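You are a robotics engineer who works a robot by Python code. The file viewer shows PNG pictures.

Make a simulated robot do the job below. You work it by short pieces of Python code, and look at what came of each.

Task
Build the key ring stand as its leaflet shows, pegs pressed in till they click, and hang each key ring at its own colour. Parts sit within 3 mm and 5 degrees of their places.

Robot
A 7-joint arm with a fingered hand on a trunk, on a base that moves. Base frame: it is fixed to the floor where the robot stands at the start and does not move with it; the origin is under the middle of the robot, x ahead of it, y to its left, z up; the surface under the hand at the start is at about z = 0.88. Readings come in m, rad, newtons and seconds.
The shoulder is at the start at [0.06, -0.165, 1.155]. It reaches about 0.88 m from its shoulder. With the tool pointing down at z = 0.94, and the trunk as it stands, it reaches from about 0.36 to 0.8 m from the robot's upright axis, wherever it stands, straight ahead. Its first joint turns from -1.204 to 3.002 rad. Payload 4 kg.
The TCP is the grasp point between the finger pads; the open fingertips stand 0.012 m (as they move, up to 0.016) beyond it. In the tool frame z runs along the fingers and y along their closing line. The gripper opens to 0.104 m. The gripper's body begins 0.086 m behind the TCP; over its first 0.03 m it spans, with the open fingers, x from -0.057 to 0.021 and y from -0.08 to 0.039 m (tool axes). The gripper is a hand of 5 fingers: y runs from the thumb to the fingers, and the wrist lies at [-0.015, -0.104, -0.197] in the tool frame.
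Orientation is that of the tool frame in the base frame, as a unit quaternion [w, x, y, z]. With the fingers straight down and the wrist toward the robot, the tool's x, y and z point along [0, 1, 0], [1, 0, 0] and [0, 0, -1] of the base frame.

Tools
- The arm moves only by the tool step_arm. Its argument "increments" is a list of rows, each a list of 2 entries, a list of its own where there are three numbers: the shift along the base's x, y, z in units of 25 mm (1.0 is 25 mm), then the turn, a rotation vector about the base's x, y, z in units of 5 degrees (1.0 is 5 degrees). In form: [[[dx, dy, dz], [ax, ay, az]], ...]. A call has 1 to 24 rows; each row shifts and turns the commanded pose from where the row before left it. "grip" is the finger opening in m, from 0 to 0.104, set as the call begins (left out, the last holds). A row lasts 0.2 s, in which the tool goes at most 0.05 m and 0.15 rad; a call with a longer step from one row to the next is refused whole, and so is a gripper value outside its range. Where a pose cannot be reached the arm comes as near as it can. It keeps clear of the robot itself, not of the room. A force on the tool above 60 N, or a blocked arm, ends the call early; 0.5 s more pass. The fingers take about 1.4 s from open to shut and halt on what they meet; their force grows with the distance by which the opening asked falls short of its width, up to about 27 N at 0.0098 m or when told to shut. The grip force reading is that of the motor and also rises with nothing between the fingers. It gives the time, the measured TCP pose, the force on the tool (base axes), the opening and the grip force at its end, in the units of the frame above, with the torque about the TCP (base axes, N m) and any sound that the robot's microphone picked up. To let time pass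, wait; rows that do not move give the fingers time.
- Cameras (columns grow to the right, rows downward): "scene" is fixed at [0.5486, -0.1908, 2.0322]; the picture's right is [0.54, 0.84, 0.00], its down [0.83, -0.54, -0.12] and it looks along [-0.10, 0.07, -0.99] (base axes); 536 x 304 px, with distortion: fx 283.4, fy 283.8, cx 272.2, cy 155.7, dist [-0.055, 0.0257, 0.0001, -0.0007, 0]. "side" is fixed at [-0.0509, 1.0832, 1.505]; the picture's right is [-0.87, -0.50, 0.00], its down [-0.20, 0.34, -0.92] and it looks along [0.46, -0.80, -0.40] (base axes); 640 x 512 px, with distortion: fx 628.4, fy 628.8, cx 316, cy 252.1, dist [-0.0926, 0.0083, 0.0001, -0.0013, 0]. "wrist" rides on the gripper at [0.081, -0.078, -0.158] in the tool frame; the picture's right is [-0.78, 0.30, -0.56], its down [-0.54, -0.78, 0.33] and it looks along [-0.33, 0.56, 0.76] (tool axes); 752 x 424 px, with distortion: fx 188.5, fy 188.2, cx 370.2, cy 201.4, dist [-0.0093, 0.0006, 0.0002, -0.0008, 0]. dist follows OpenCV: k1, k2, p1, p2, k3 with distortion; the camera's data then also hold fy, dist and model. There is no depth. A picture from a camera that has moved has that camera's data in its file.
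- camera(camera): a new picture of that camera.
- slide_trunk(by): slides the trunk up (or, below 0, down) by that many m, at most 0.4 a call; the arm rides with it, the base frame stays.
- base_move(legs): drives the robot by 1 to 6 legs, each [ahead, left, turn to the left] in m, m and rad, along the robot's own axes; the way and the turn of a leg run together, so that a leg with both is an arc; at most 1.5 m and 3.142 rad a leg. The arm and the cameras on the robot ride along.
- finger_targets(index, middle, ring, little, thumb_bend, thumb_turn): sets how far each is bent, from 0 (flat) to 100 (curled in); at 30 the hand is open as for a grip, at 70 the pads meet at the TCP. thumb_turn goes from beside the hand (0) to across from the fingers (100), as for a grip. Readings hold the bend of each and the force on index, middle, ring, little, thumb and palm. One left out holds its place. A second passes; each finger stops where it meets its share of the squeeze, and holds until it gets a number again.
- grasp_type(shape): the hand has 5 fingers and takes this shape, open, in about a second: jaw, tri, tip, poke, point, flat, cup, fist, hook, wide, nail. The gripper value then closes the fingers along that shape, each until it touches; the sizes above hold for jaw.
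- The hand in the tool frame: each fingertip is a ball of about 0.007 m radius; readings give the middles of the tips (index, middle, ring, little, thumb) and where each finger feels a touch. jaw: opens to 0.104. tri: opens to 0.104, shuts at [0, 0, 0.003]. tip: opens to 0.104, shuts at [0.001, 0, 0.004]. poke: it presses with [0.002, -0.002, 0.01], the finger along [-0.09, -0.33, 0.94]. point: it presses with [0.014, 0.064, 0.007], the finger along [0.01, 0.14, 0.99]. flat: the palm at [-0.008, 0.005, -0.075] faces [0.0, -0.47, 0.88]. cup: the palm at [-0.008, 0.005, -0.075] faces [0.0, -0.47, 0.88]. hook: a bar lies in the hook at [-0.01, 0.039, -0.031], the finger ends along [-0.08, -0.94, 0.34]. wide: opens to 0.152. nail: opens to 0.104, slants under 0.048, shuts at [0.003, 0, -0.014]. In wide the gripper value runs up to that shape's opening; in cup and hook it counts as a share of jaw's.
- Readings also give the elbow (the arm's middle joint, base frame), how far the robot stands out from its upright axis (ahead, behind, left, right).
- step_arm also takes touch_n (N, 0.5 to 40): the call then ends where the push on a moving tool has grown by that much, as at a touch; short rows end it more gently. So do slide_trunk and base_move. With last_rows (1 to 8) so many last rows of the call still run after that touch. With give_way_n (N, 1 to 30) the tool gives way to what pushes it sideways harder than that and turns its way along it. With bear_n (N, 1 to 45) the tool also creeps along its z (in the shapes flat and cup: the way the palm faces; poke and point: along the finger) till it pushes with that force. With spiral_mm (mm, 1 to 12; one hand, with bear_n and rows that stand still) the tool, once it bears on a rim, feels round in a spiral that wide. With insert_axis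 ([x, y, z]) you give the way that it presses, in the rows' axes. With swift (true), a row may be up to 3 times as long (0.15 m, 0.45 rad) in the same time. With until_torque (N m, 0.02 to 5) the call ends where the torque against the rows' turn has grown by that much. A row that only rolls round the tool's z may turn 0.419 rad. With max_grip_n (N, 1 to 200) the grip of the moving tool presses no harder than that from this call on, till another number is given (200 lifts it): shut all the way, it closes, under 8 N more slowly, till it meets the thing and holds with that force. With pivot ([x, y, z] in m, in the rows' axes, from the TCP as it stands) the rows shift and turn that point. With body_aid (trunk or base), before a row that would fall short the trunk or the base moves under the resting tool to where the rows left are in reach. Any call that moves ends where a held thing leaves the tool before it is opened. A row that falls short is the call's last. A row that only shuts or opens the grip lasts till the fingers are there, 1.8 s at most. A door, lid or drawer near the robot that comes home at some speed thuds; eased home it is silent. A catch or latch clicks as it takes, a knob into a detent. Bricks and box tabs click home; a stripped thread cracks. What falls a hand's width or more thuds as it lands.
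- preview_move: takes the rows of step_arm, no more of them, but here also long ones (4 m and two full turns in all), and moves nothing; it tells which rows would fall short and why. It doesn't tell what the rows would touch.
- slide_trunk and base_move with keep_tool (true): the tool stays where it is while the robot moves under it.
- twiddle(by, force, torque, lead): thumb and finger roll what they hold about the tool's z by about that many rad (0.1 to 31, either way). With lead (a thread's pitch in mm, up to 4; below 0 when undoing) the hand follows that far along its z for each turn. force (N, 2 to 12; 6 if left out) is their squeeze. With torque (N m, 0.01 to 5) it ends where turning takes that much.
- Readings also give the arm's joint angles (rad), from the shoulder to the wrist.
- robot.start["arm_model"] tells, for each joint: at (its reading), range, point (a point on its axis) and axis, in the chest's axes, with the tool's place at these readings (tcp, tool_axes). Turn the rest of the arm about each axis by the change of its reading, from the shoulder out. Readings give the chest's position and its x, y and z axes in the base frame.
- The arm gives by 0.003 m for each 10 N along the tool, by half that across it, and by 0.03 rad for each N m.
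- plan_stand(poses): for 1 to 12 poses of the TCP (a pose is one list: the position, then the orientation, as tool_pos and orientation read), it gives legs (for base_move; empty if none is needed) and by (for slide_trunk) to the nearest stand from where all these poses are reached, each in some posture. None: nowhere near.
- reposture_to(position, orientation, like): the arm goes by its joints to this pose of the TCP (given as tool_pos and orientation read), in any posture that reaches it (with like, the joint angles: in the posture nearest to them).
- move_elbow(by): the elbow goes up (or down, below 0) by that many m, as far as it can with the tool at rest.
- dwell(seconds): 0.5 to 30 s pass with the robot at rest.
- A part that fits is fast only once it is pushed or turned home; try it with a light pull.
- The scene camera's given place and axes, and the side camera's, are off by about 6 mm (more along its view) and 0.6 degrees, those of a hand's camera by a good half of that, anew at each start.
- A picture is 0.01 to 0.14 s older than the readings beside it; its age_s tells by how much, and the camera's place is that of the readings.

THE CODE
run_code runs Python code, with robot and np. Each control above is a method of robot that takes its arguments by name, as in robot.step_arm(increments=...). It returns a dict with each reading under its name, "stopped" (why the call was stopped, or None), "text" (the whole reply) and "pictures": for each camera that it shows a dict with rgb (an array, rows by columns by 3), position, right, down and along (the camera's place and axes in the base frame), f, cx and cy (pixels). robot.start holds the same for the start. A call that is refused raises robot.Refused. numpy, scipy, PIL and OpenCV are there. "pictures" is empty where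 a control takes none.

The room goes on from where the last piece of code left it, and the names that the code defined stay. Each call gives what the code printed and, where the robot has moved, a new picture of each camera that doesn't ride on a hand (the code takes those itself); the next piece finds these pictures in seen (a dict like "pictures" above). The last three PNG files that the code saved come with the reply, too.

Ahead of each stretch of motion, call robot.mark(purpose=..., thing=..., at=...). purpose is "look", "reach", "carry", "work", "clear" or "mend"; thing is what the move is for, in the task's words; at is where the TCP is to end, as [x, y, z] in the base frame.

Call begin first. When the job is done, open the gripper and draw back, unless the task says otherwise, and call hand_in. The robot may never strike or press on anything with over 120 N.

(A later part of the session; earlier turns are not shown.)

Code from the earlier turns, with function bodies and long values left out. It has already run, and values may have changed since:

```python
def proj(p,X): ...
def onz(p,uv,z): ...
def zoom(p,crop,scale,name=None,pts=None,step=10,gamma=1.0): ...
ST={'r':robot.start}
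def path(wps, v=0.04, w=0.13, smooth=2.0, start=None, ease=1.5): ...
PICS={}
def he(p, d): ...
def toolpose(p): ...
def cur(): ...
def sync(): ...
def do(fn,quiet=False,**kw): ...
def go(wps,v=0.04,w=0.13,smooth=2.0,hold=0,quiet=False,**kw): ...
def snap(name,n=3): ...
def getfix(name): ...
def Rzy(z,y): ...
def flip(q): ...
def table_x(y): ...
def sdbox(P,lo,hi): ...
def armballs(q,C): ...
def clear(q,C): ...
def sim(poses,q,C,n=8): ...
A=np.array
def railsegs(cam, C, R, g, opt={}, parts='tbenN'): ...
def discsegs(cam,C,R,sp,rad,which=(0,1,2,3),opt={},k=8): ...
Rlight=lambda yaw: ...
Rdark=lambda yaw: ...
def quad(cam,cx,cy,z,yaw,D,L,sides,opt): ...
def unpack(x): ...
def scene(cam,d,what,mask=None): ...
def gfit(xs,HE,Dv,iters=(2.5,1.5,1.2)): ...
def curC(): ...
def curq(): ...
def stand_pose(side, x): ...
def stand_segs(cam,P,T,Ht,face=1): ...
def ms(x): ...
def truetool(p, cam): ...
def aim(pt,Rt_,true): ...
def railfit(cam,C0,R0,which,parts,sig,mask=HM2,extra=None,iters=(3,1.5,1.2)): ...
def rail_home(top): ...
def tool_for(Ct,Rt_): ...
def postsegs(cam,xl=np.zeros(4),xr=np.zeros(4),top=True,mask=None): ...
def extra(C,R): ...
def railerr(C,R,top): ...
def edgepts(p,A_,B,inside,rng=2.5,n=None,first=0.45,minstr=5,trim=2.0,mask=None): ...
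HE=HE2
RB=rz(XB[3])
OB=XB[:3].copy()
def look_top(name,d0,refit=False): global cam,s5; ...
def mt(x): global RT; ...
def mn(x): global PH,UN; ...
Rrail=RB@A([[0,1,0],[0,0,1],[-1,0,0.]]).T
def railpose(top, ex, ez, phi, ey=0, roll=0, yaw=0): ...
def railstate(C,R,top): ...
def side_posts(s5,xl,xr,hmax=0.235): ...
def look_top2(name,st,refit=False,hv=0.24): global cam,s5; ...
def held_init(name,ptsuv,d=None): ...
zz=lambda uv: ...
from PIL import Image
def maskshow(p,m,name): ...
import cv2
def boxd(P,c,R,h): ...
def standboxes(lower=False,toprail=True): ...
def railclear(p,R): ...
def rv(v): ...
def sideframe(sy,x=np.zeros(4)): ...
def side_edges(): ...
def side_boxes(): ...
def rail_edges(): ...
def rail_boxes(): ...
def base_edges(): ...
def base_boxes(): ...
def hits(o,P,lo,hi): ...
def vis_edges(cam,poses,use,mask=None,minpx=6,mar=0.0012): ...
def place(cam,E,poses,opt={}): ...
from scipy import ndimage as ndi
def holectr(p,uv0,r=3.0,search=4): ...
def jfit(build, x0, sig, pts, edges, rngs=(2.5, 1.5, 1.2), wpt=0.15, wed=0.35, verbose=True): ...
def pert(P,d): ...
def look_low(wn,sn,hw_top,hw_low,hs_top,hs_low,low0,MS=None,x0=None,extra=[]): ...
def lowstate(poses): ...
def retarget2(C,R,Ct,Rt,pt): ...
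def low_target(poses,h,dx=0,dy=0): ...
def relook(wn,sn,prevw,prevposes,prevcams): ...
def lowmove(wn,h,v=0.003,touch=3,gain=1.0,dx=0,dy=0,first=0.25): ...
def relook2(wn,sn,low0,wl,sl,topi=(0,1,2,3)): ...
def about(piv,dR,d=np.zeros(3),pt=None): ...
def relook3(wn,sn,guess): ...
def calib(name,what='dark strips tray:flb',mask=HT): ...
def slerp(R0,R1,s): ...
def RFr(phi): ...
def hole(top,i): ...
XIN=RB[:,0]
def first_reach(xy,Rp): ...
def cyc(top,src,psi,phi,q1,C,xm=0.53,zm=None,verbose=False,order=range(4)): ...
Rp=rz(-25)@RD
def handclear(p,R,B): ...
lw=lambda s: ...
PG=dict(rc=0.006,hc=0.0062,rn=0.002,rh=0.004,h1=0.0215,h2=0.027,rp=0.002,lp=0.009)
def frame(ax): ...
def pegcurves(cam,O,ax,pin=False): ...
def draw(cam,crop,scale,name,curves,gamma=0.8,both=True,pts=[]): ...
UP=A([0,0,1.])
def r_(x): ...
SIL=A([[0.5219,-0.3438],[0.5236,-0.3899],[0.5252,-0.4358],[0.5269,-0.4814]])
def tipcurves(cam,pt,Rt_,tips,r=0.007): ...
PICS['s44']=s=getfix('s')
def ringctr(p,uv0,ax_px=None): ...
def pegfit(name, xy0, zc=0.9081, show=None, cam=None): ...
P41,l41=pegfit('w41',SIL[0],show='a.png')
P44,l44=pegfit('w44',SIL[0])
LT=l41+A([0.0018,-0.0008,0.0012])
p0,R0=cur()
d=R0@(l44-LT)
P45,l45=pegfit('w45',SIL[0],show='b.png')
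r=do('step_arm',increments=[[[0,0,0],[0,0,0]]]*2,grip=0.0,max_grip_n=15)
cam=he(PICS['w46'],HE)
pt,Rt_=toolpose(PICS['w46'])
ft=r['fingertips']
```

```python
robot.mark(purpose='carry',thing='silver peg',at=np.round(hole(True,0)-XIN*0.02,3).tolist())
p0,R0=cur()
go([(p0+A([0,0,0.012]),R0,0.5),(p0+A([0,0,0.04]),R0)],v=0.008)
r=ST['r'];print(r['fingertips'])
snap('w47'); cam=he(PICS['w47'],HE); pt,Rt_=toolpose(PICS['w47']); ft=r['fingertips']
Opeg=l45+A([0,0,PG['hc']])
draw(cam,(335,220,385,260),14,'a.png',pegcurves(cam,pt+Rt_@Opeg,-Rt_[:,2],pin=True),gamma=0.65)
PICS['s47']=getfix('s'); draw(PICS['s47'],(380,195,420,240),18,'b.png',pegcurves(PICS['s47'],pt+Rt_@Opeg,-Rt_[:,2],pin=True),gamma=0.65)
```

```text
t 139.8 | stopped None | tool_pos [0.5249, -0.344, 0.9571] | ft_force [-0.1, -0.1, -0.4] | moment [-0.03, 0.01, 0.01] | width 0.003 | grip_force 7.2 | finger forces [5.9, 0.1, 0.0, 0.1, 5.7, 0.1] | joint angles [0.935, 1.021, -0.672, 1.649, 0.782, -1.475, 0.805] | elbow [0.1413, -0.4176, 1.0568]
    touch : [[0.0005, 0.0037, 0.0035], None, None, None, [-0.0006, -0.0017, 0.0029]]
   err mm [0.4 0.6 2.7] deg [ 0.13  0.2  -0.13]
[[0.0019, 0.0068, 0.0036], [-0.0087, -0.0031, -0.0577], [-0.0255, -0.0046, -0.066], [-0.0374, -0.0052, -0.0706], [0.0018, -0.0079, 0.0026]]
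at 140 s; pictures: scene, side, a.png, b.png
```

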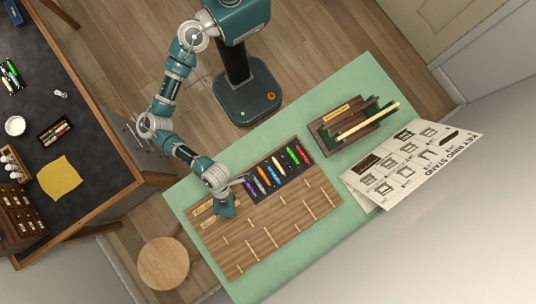

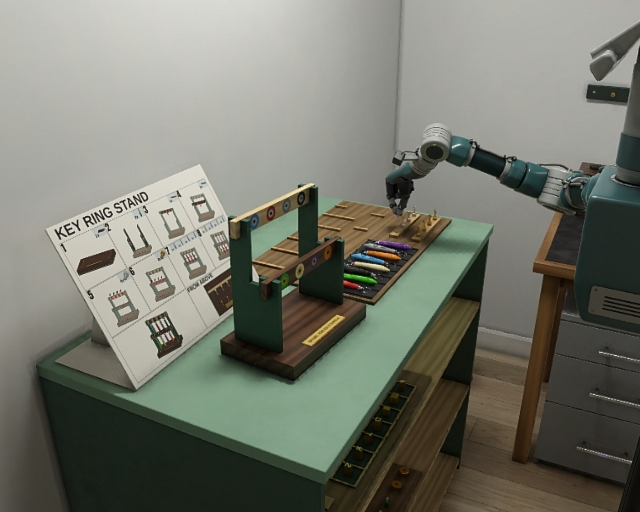

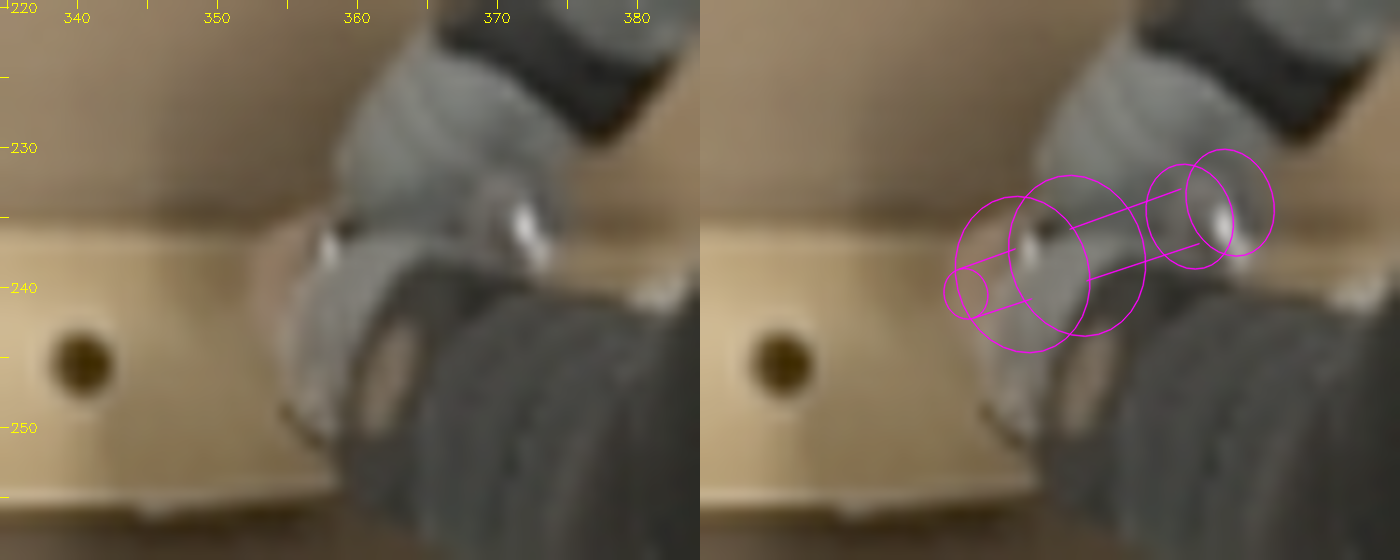

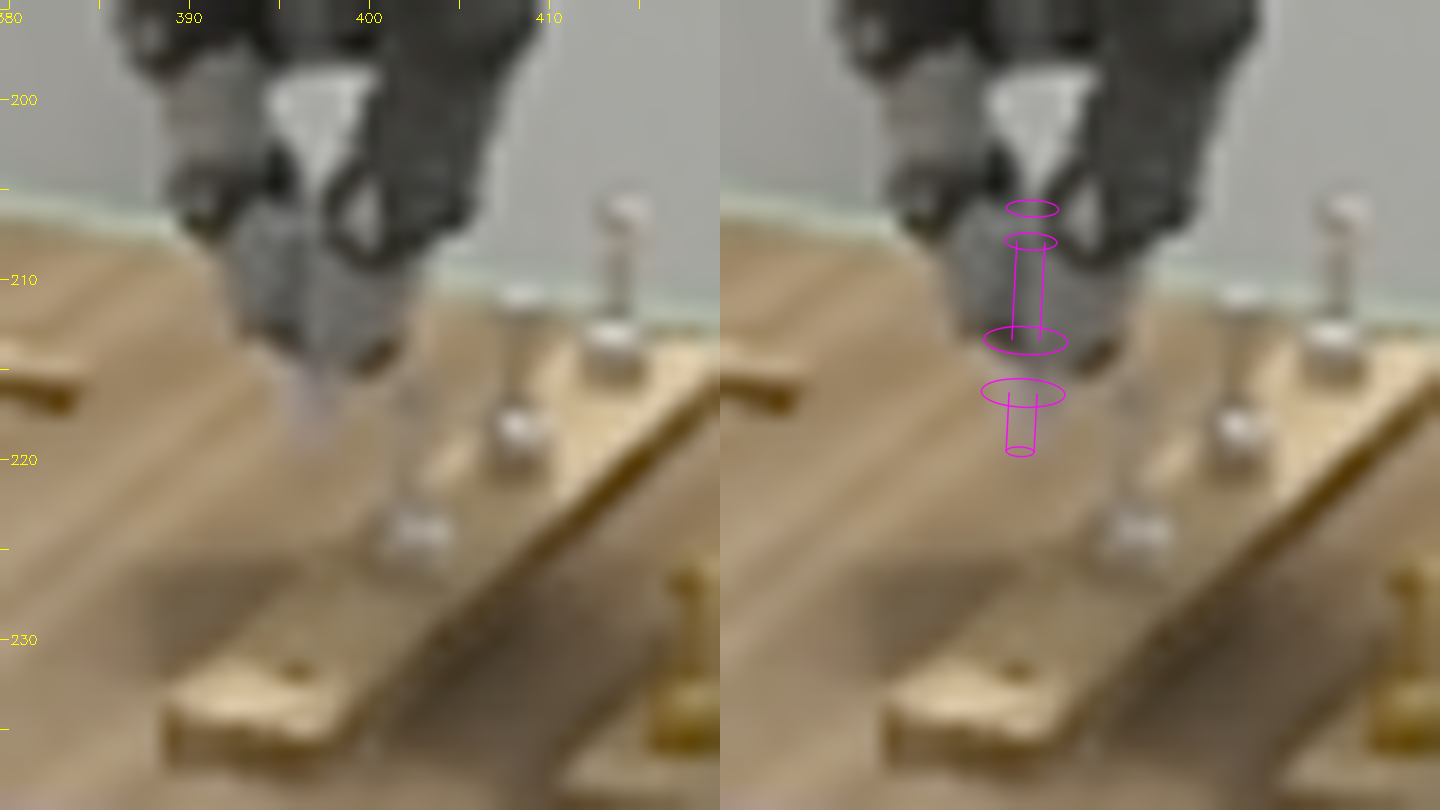

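```python
r=do('dwell',seconds=1.5); print(r['fingertips'])
snap('w48',n=5)
ims=[cv2.resize((255*(PICS[k]['rgb'][222:256,346:382]/255.)**0.6).astype(np.uint8),None,fx=14,fy=14,interpolation=cv2.INTER_CUBIC) for k in('w46','w47','w48')]
Image.fromarray(np.hstack(ims)).save('a.png')
print(np.abs(PICS['w48']['rgb'][222:256,346:382].astype(float)-PICS['w47']['rgb'][222:256,346:382]).mean())
```

```text
t 141.3 | stopped None | tool_pos [0.5249, -0.3438, 0.9569] | ft_force [0.0, -0.4, -0.4] | moment [-0.04, -0.01, 0.03] | width 0.003 | grip_force 6.8 | finger forces [5.8, 0.0, 0.0, 0.1, 5.5, 0.0] | joint angles [0.935, 1.021, -0.674, 1.649, 0.782, -1.475, 0.805] | elbow [0.1413, -0.4176, 1.0568]
    mean force : [-0.1, 0.02, -0.18]
    touch : [[0.0011, 0.0031, 0.0033], None, None, None, [-0.0002, -0.0015, 0.0025]]
[[0.0019, 0.0068, 0.0036], [-0.0087, -0.0031, -0.0577], [-0.0255, -0.0046, -0.066], [-0.0374, -0.0052, -0.0706], [0.0018, -0.0079, 0.0026]]
3.7973856209150325
at 141 s; pictures: scene, side, a.png
```

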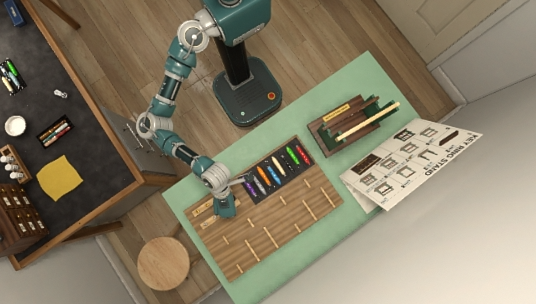

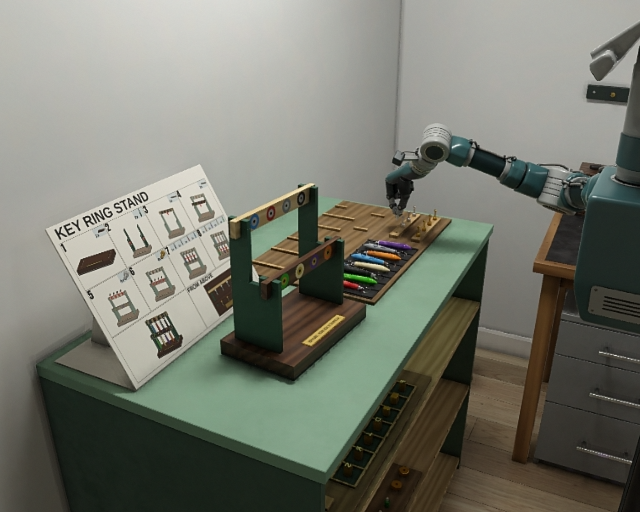

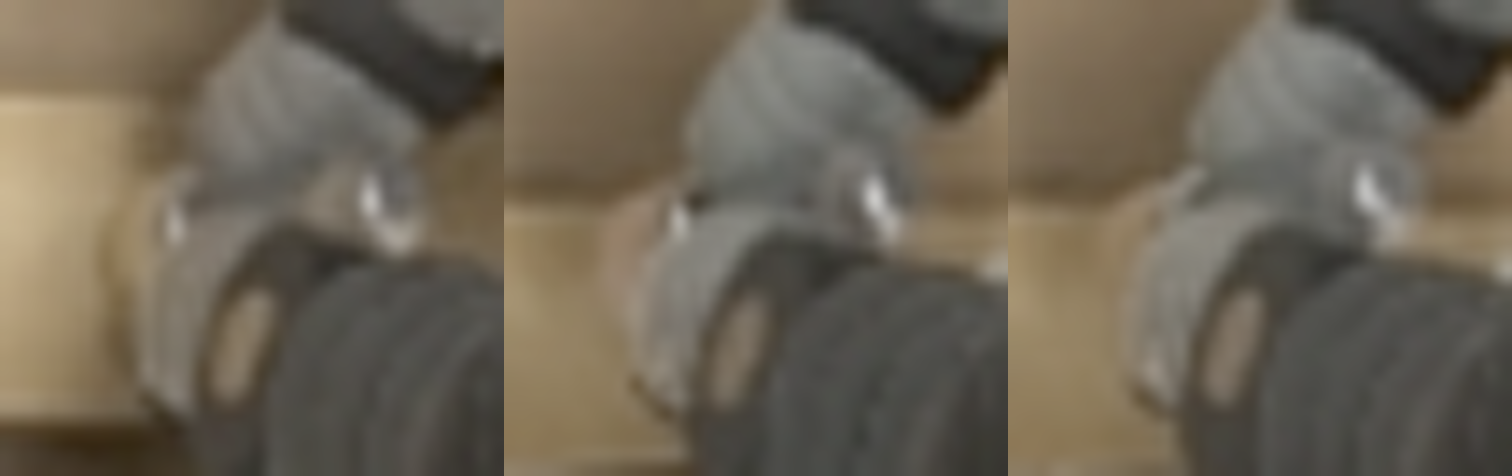

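```python
ims=[]
for k in range(3):
    r=do('dwell',seconds=0.5,quiet=True); snap('t%d'%k,n=2); print(r['t'],r['touch'],r['finger forces'],r['fingertips'][0],r['fingertips'][4])
def strip(names,crop=(346,222,382,256),sc=12,name='a.png',g=0.6,rows=1):
    ims=[cv2.resize((255*(PICS[k]['rgb'][crop[1]:crop[3],crop[0]:crop[2]]/255.).clip(0,1)**g).astype(np.uint8),None,fx=sc,fy=sc,interpolation=cv2.INTER_CUBIC) for k in names]
    n=int(np.ceil(len(ims)/rows)); ims+=[ims[0]*0]*(n*rows-len(ims))
    Image.fromarray(np.vstack([np.hstack(ims[i*n:(i+1)*n]) for i in range(rows)])).save(name)
strip(['w46','w47','w48','t0','t1','t2'],sc=14,rows=2)
```

```text
141.8 [[0.0006, 0.0028, 0.0039], None, None, None, [-0.0009, -0.0008, 0.0032]] [5.8, 0.1, 0.0, 0.1, 5.5, 0.1] [0.0019, 0.0068, 0.0036] [0.0018, -0.0079, 0.0026]
142.3 [[0.0018, 0.0036, 0.0037], None, None, None, [0.0003, -0.0006, 0.0025]] [5.7, 0.1, 0.1, 0.0, 5.6, 0.0] [0.0019, 0.0068, 0.0036] [0.0018, -0.0079, 0.0026]
142.8 [[0.0018, 0.0025, 0.0044], None, None, None, [-0.0004, -0.0003, 0.0033]] [5.8, 0.1, 0.0, 0.1, 5.6, 0.1] [0.0019, 0.0068, 0.0036] [0.0018, -0.0079, 0.0026]
at 143 s; pictures: scene, side, a.png
```

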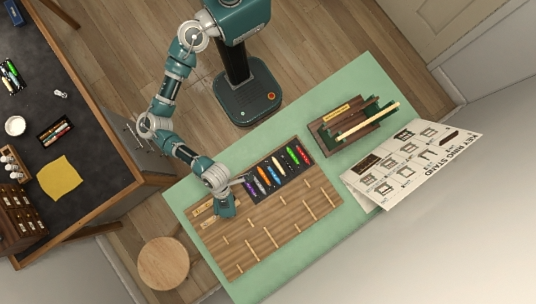

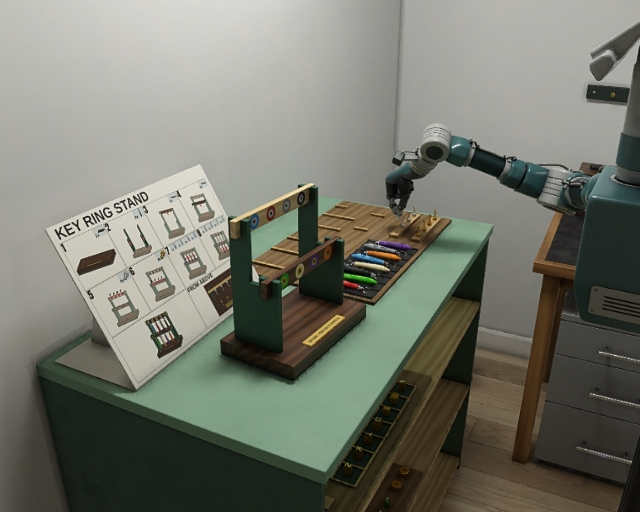

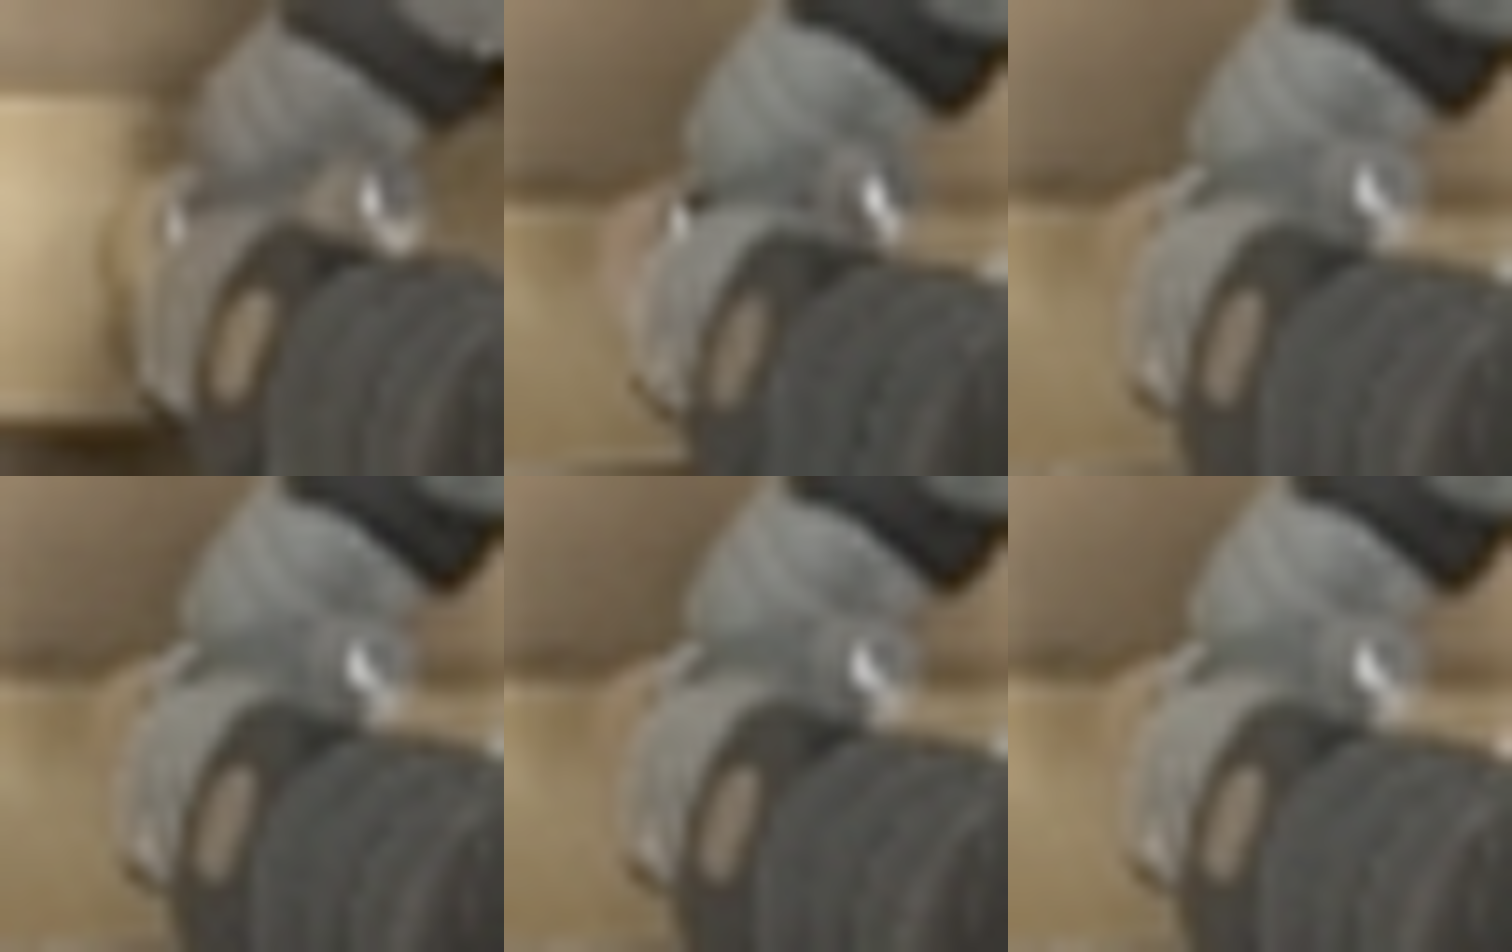

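```python
TIP=A([0.0,-0.0003,0.0265])
def pegpath_to(h,Rh_,gap=0.005,top=True):
    p0,R0=cur(); e=h-Rh_@TIP-XIN*gap
    return [(A([0.53,-0.2,h[2]-0.05]),slerp(R0,Rh_,0.4)),(A([h[0]-0.068,0.04,h[2]]),slerp(R0,Rh_,0.88)),(e-XIN*0.022-A([0,0.02,0]),Rh_),(e,Rh_,0.45)]
def checkpath(W,v=0.04,w=0.13,pegpts=True,B=None):
    P=path(W,v=v,w=w); p0,R0=cur(); o=sim([(p0,R0)]+P,curq(),curC(),n=2); B=B or standboxes(lower=True)
    HQ=A([[0,0.008,0.004],[0,-0.008,0.003],[0.003,0.03,-0.025],[0.006,0.035,-0.07],[-0.045,0.03,-0.07],[-0.025,0.01,-0.04],[0,-0.02,-0.03],[0,-0.04,-0.06],[0,-0.055,-0.09]]+([[0,0,0.02]] if pegpts else []))
    hc=[round(float(min(boxd(p+HQ@R.T,*b).min() for b in B)-0.007),3) for p,R in P]
    print(len(P),'rows; err %.4f margin %.2f'%(o[1],o[2]),'clear',np.round(o[4],3),'q',np.round(o[0][-1],2)); print(hc)
    return o,hc
Rh_=RFr(-10); h=hole(True,0); print(h)
W=pegpath_to(h,Rh_)
o,hc=checkpath(W)
if o[2]>0.1 and o[1]<0.001 and min(hc[:-3])>0.01 and o[4].min()>0.02:
    go(W,v=0.04,w=0.13,hold=1)
    snap('w49'); PICS['s49']=getfix('s'); print(ST['r']['fingertips'])
    cam=he(PICS['w49'],HE); pt,Rt_=toolpose(PICS['w49'])
    circ=lambda c,r: c+r*(np.cos(np.linspace(0,6.283,33))[:,None]*Rrail[:,0]+np.sin(np.linspace(0,6.283,33))[:,None]*Rrail[:,1])
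    draw(cam,(325,215,385,265),12,'a.png',pegcurves(cam,pt+Rt_@Opeg,-Rt_[:,2],pin=True)+[circ(h,0.0024),circ(h,0.007),circ(h,0.0134)],gamma=0.65)
    s=PICS['s49']; draw(s,(242,205,282,240),18,'b.png',pegcurves(s,pt+Rt_@Opeg,-Rt_[:,2],pin=True)+[circ(h,0.0024),circ(h,0.007)],gamma=0.65)
    zoom(PICS['w49'],(0,0,752,424),2,'c.png',step=50)
```

```text
[0.5302 0.2741 1.1305]
21 rows; err 0.0001 margin 0.22 clear [0.024 0.059 0.148] q [ 1.04 -0.15 -1.4   1.46 -1.17 -1.36  1.31]
[0.389, 0.368, 0.341, 0.316, 0.291, 0.267, 0.237, 0.201, 0.169, 0.135, 0.104, 0.071, 0.043, 0.017, 0.024, 0.028, 0.027, 0.024, 0.017, 0.008, 0.005]
t 147.5 | stopped stopped in row 22: the held thing left the tool; the commanded pose is now the measured one | tool_pos [0.4973, 0.2756, 1.1304] | ft_force [0.0, 1.0, -0.2] | moment [0.01, -0.01, -0.01] | width 0.0004 | grip_force 9.8 | finger forces [0.1, 0.0, 0.0, 0.1, 0.0, 0.0] | joint angles [1.138, -0.133, -1.503, 1.475, -1.075, -1.456, 1.344] | elbow [0.2826, -0.0705, 1.0159]
    heard : thud
    stopped in row 22 : the held thing left the tool; the commanded pose is now the measured one
   err mm [-1.4  0.7  1.3] deg [ 0.17 -0.07  0.14]
[[0.0027, 0.0024, 0.0027], [-0.009, -0.0033, -0.0586], [-0.0255, -0.0046, -0.066], [-0.0374, -0.0052, -0.0706], [-0.0014, -0.003, 0.0018]]
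at 148 s; pictures: scene, side, a.png, b.png, c.png
```

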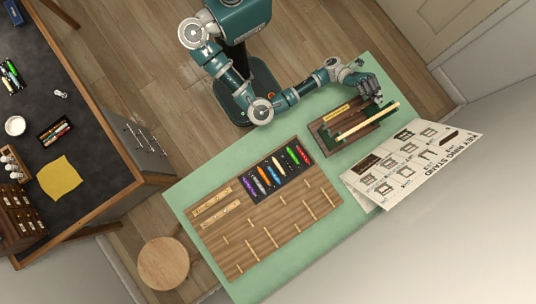

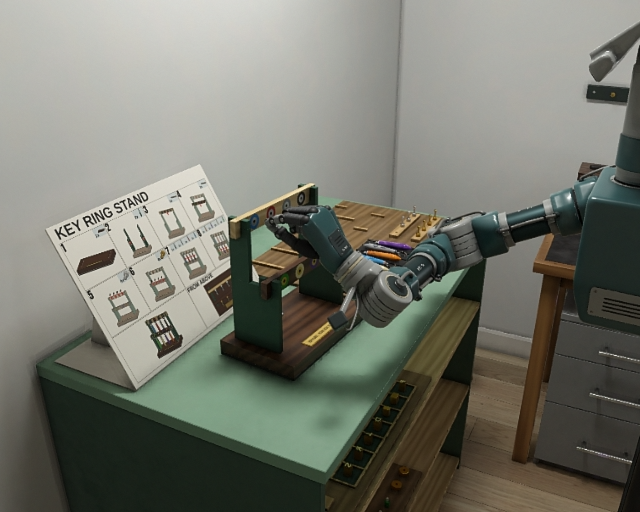

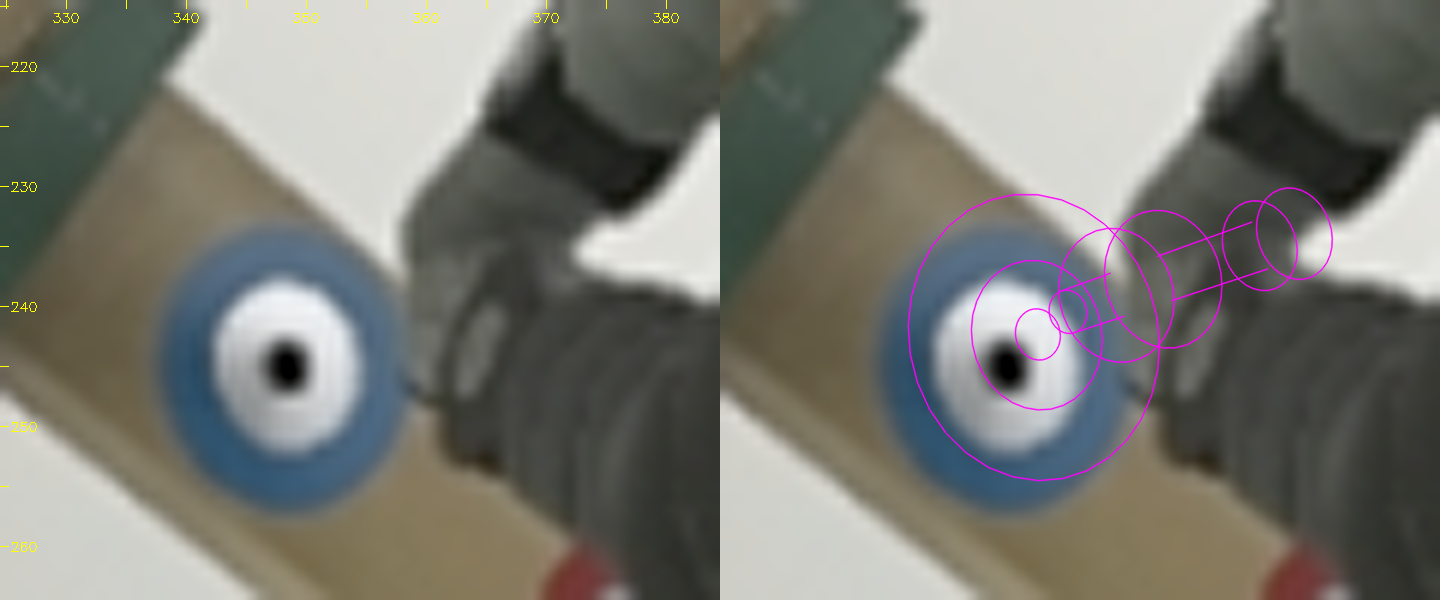

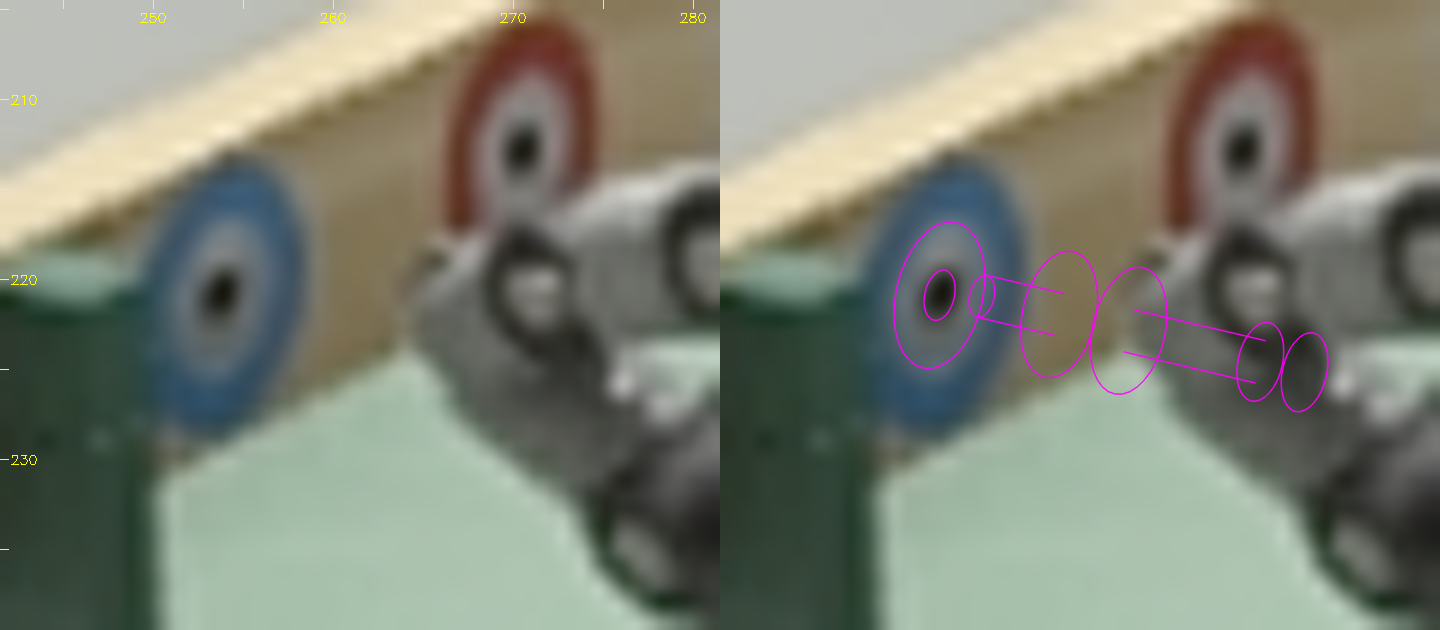

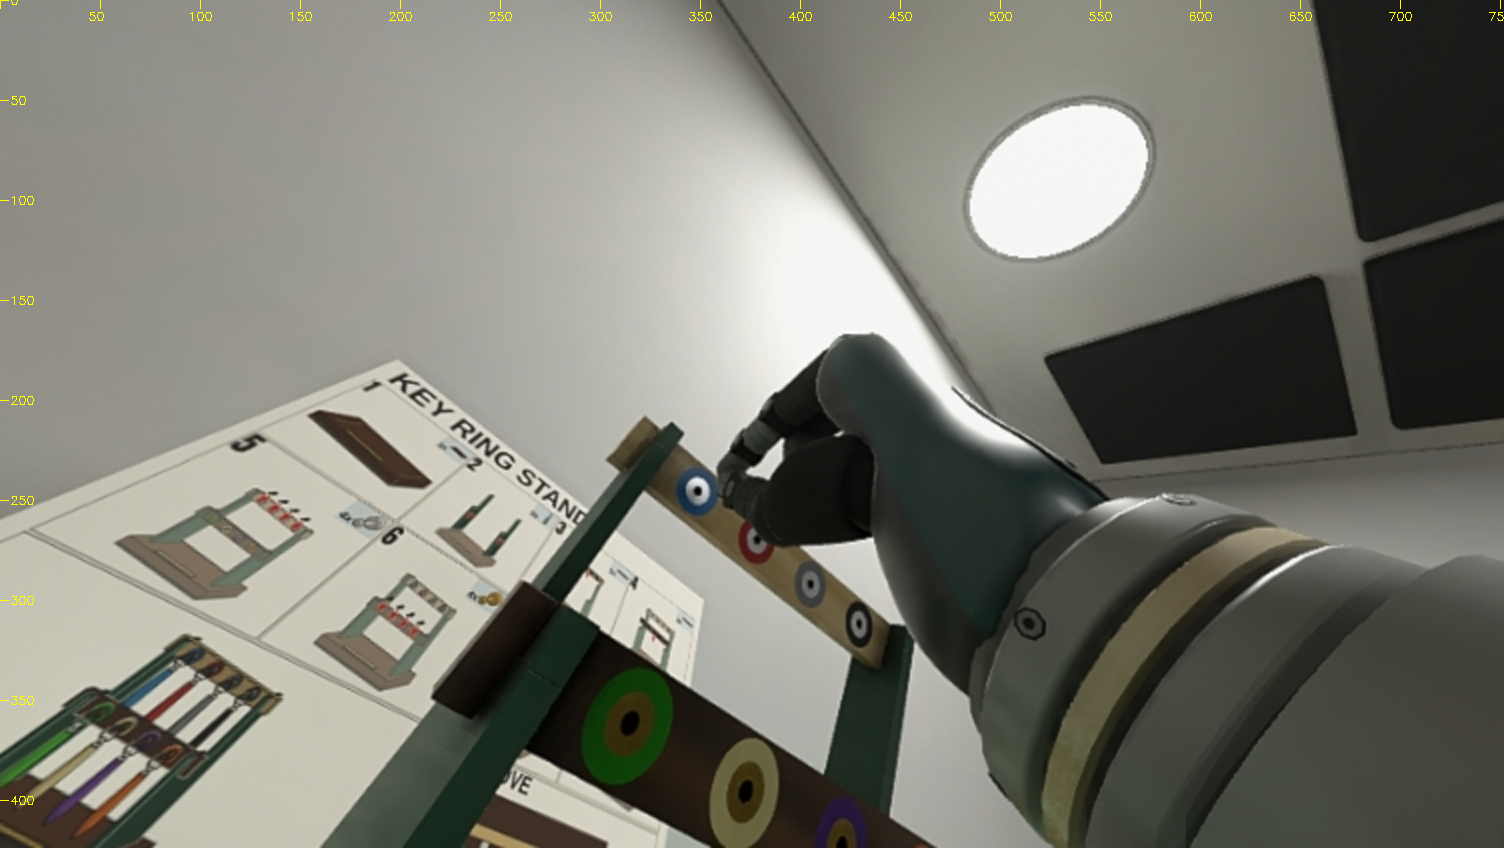

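```python
sync()
r=do('dwell',seconds=1.0)
s=getfix('s'); c=getfix('c'); PICS['s50']=s; PICS['c50']=c
def diffim(a,b,crop,sc,name):
    x0,y0,x1,y1=crop; A_=a['rgb'][y0:y1,x0:x1].astype(float); B_=b['rgb'][y0:y1,x0:x1].astype(float)
    D=np.clip(128+(A_-B_*A_.mean()/B_.mean())*2.5,0,255)
    im=np.hstack([255*(A_/255).clip(0,1)**0.7,D]).astype(np.uint8)
    Image.fromarray(cv2.resize(im,None,fx=sc,fy=sc,interpolation=cv2.INTER_CUBIC)).save(name)
diffim(c,PICS['c43'],(280,40,440,200),5,'a.png')
diffim(s,PICS['s47'],(150,170,400,420),3.2,'b.png')
zoom(s,(20,150,520,512),3,'c.png',gamma=0.7,step=50)
```

```text
t 148.5 | stopped None | tool_pos [0.4973, 0.2758, 1.13] | ft_force [0.1, -0.2, 0.2] | moment [0.0, -0.02, 0.0] | width 0.0 | grip_force 15.5 | finger forces [0.0, 0.0, 0.0, 0.1, 0.0, 0.0] | joint angles [1.138, -0.133, -1.503, 1.475, -1.075, -1.456, 1.346] | elbow [0.2826, -0.0705, 1.0159]
    mean force : [-0.05, -0.03, -0.22]
at 149 s; pictures: scene, side, a.png, b.png, c.png
```

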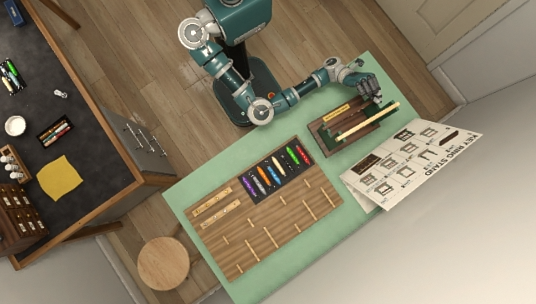

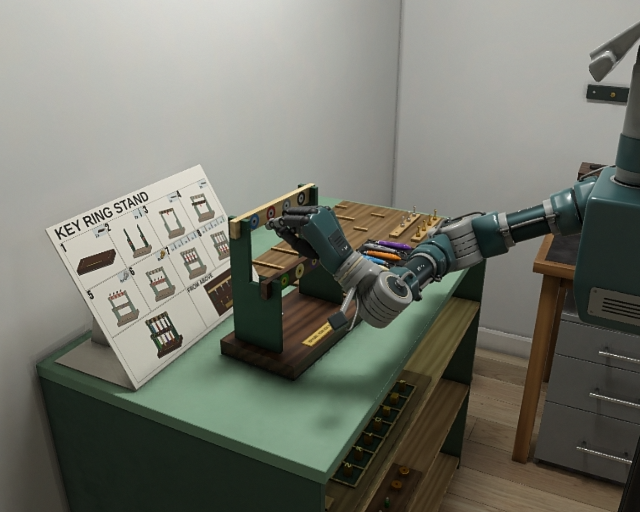

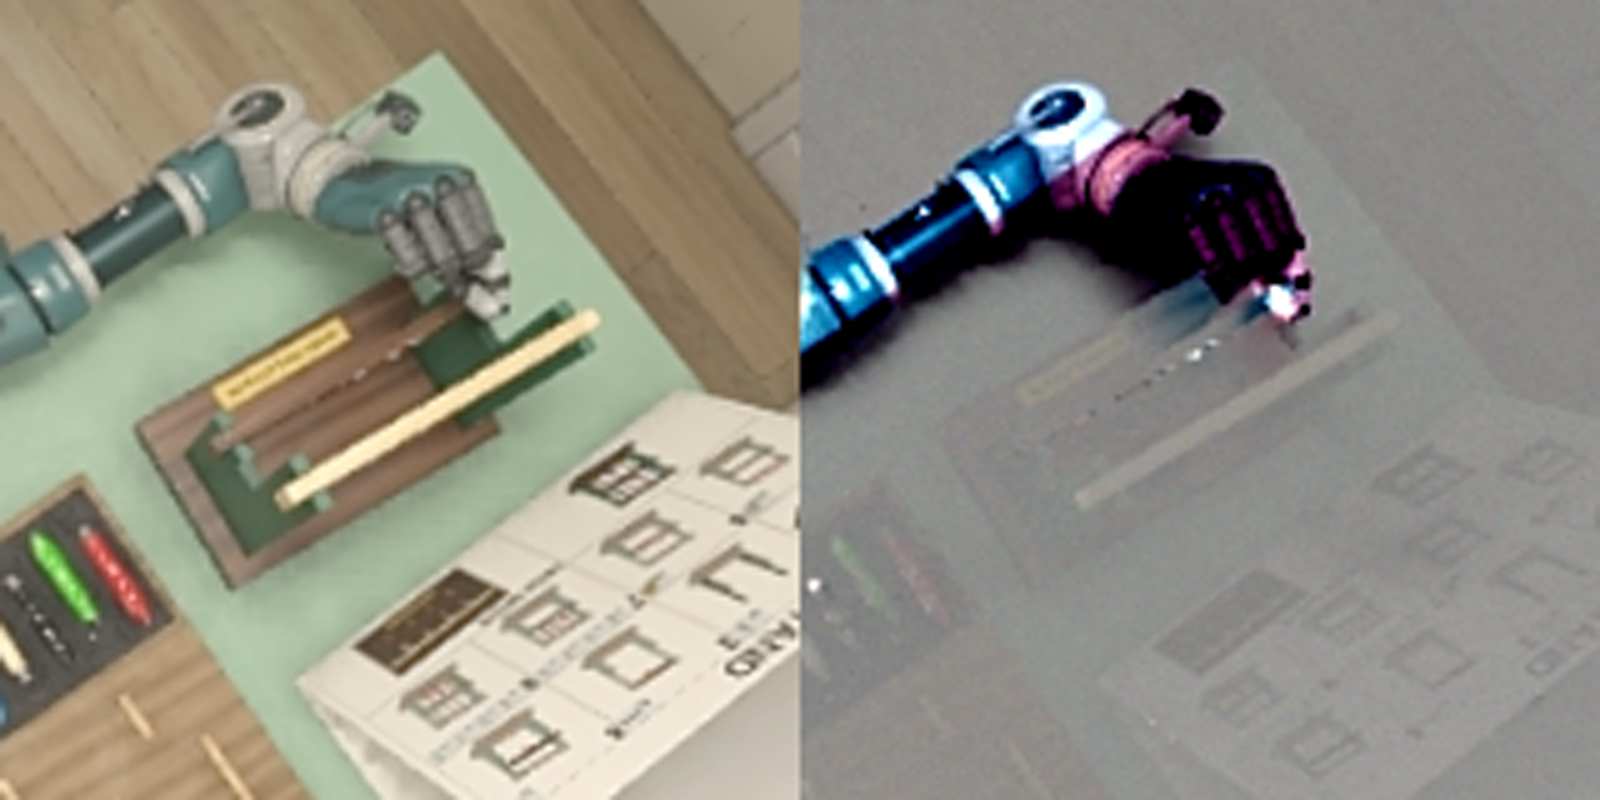

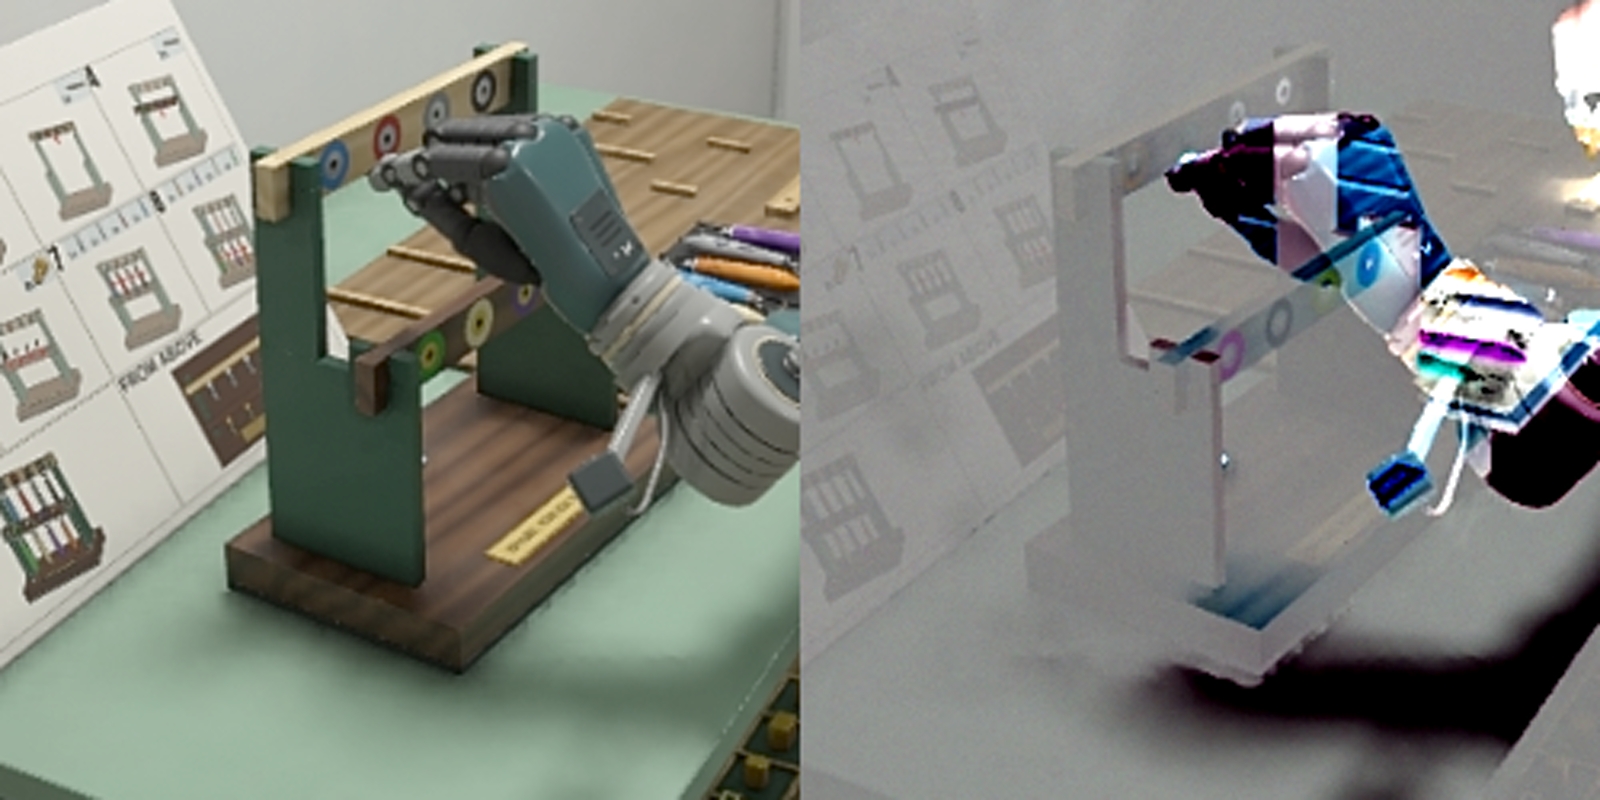

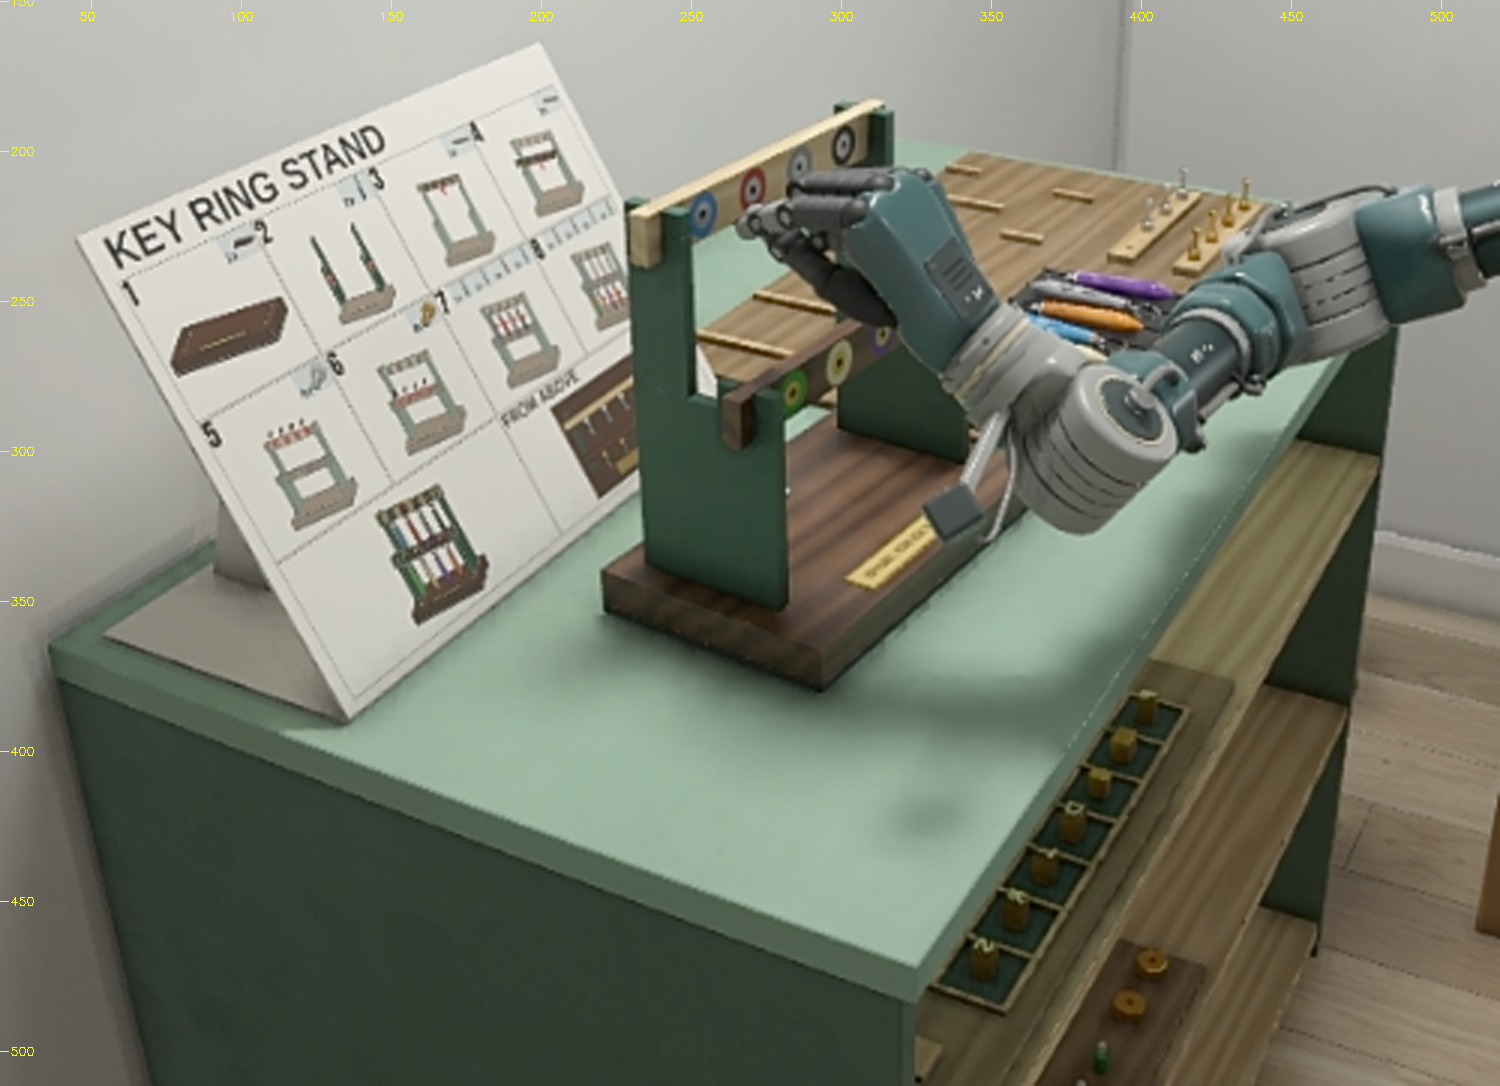

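```python
c=PICS['c50']; s=PICS['s50']
def avgn(name,n):
    p=getfix(name); ims=[p['rgb'].astype(float)]+[getfix(name)['rgb'].astype(float) for _ in range(n-1)]; p=dict(p); p['rgb']=np.mean(ims,0); return p
diffim(c,PICS['c43'],(338,98,372,128),22,'a.png')
draw(c,(338,98,372,128),22,'b.png',[],gamma=0.6)
draw(s,(268,300,300,328),22,'c.png',[],gamma=0.6)
for uv in [(351.3,114.6),(356.7,111.2)]: 
    P=onz(c,uv,0.918); print(P,RB.T@(P-OB),proj(s,P))
print(onz(s,(282,313),0.918))
print(robot.start['text'][:3000])
```

```text
[0.472  0.2529 0.918 ] [-0.0211  0.0484  0.0044] [291.4024 333.0672]
[0.4721 0.2801 0.918 ] [-0.0221  0.0756  0.0044] [283.2607 339.9031]
[0.527  0.1986 0.918 ]
t: 0.0
tool_pos: [0.5224, -0.0071, 1.1128]
orientation: [-0.002, 0.707, 0.707, 0.0]
ft_force: [0.2, 0.6, 0.0]
moment: [-0.01, -0.01, 0.03]
width: 0.1035
grip_force: 0.1
shape: jaw
bend: [30.0, 30.0, 30.0, 30.0, 30.0, 97.0]
finger forces: [0.0, 0.0, 0.1, 0.0, 0.1, 0.0]
fingertips: [[0.0064, 0.0581, 0.0042], [-0.0101, 0.059, 0.004], [-0.0283, 0.0589, -0.0003], [-0.0436, 0.057, -0.019], [0.0, -0.0595, 0.0024]]
joint angles: [1.62, 0.489, -1.136, 1.915, -2.037, 1.845, -1.897]
elbow: [0.3674, -0.308, 1.1769]
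trunk travel left (down, up): [-0.65, 0.26]
robot x, y, heading: [0.0022, -0.0028, 0.008]
stands out: [0.598, 0.24, 0.24, 0.383]
chest position: [0.003, -0.0009, 1.1548]
chest axes: [[1.0, 0.0, -0.0028], [0.0, 1.0, 0.0018], [0.0028, -0.0018, 1.0]]
at 149 s; pictures: a.png, b.png, c.png
```

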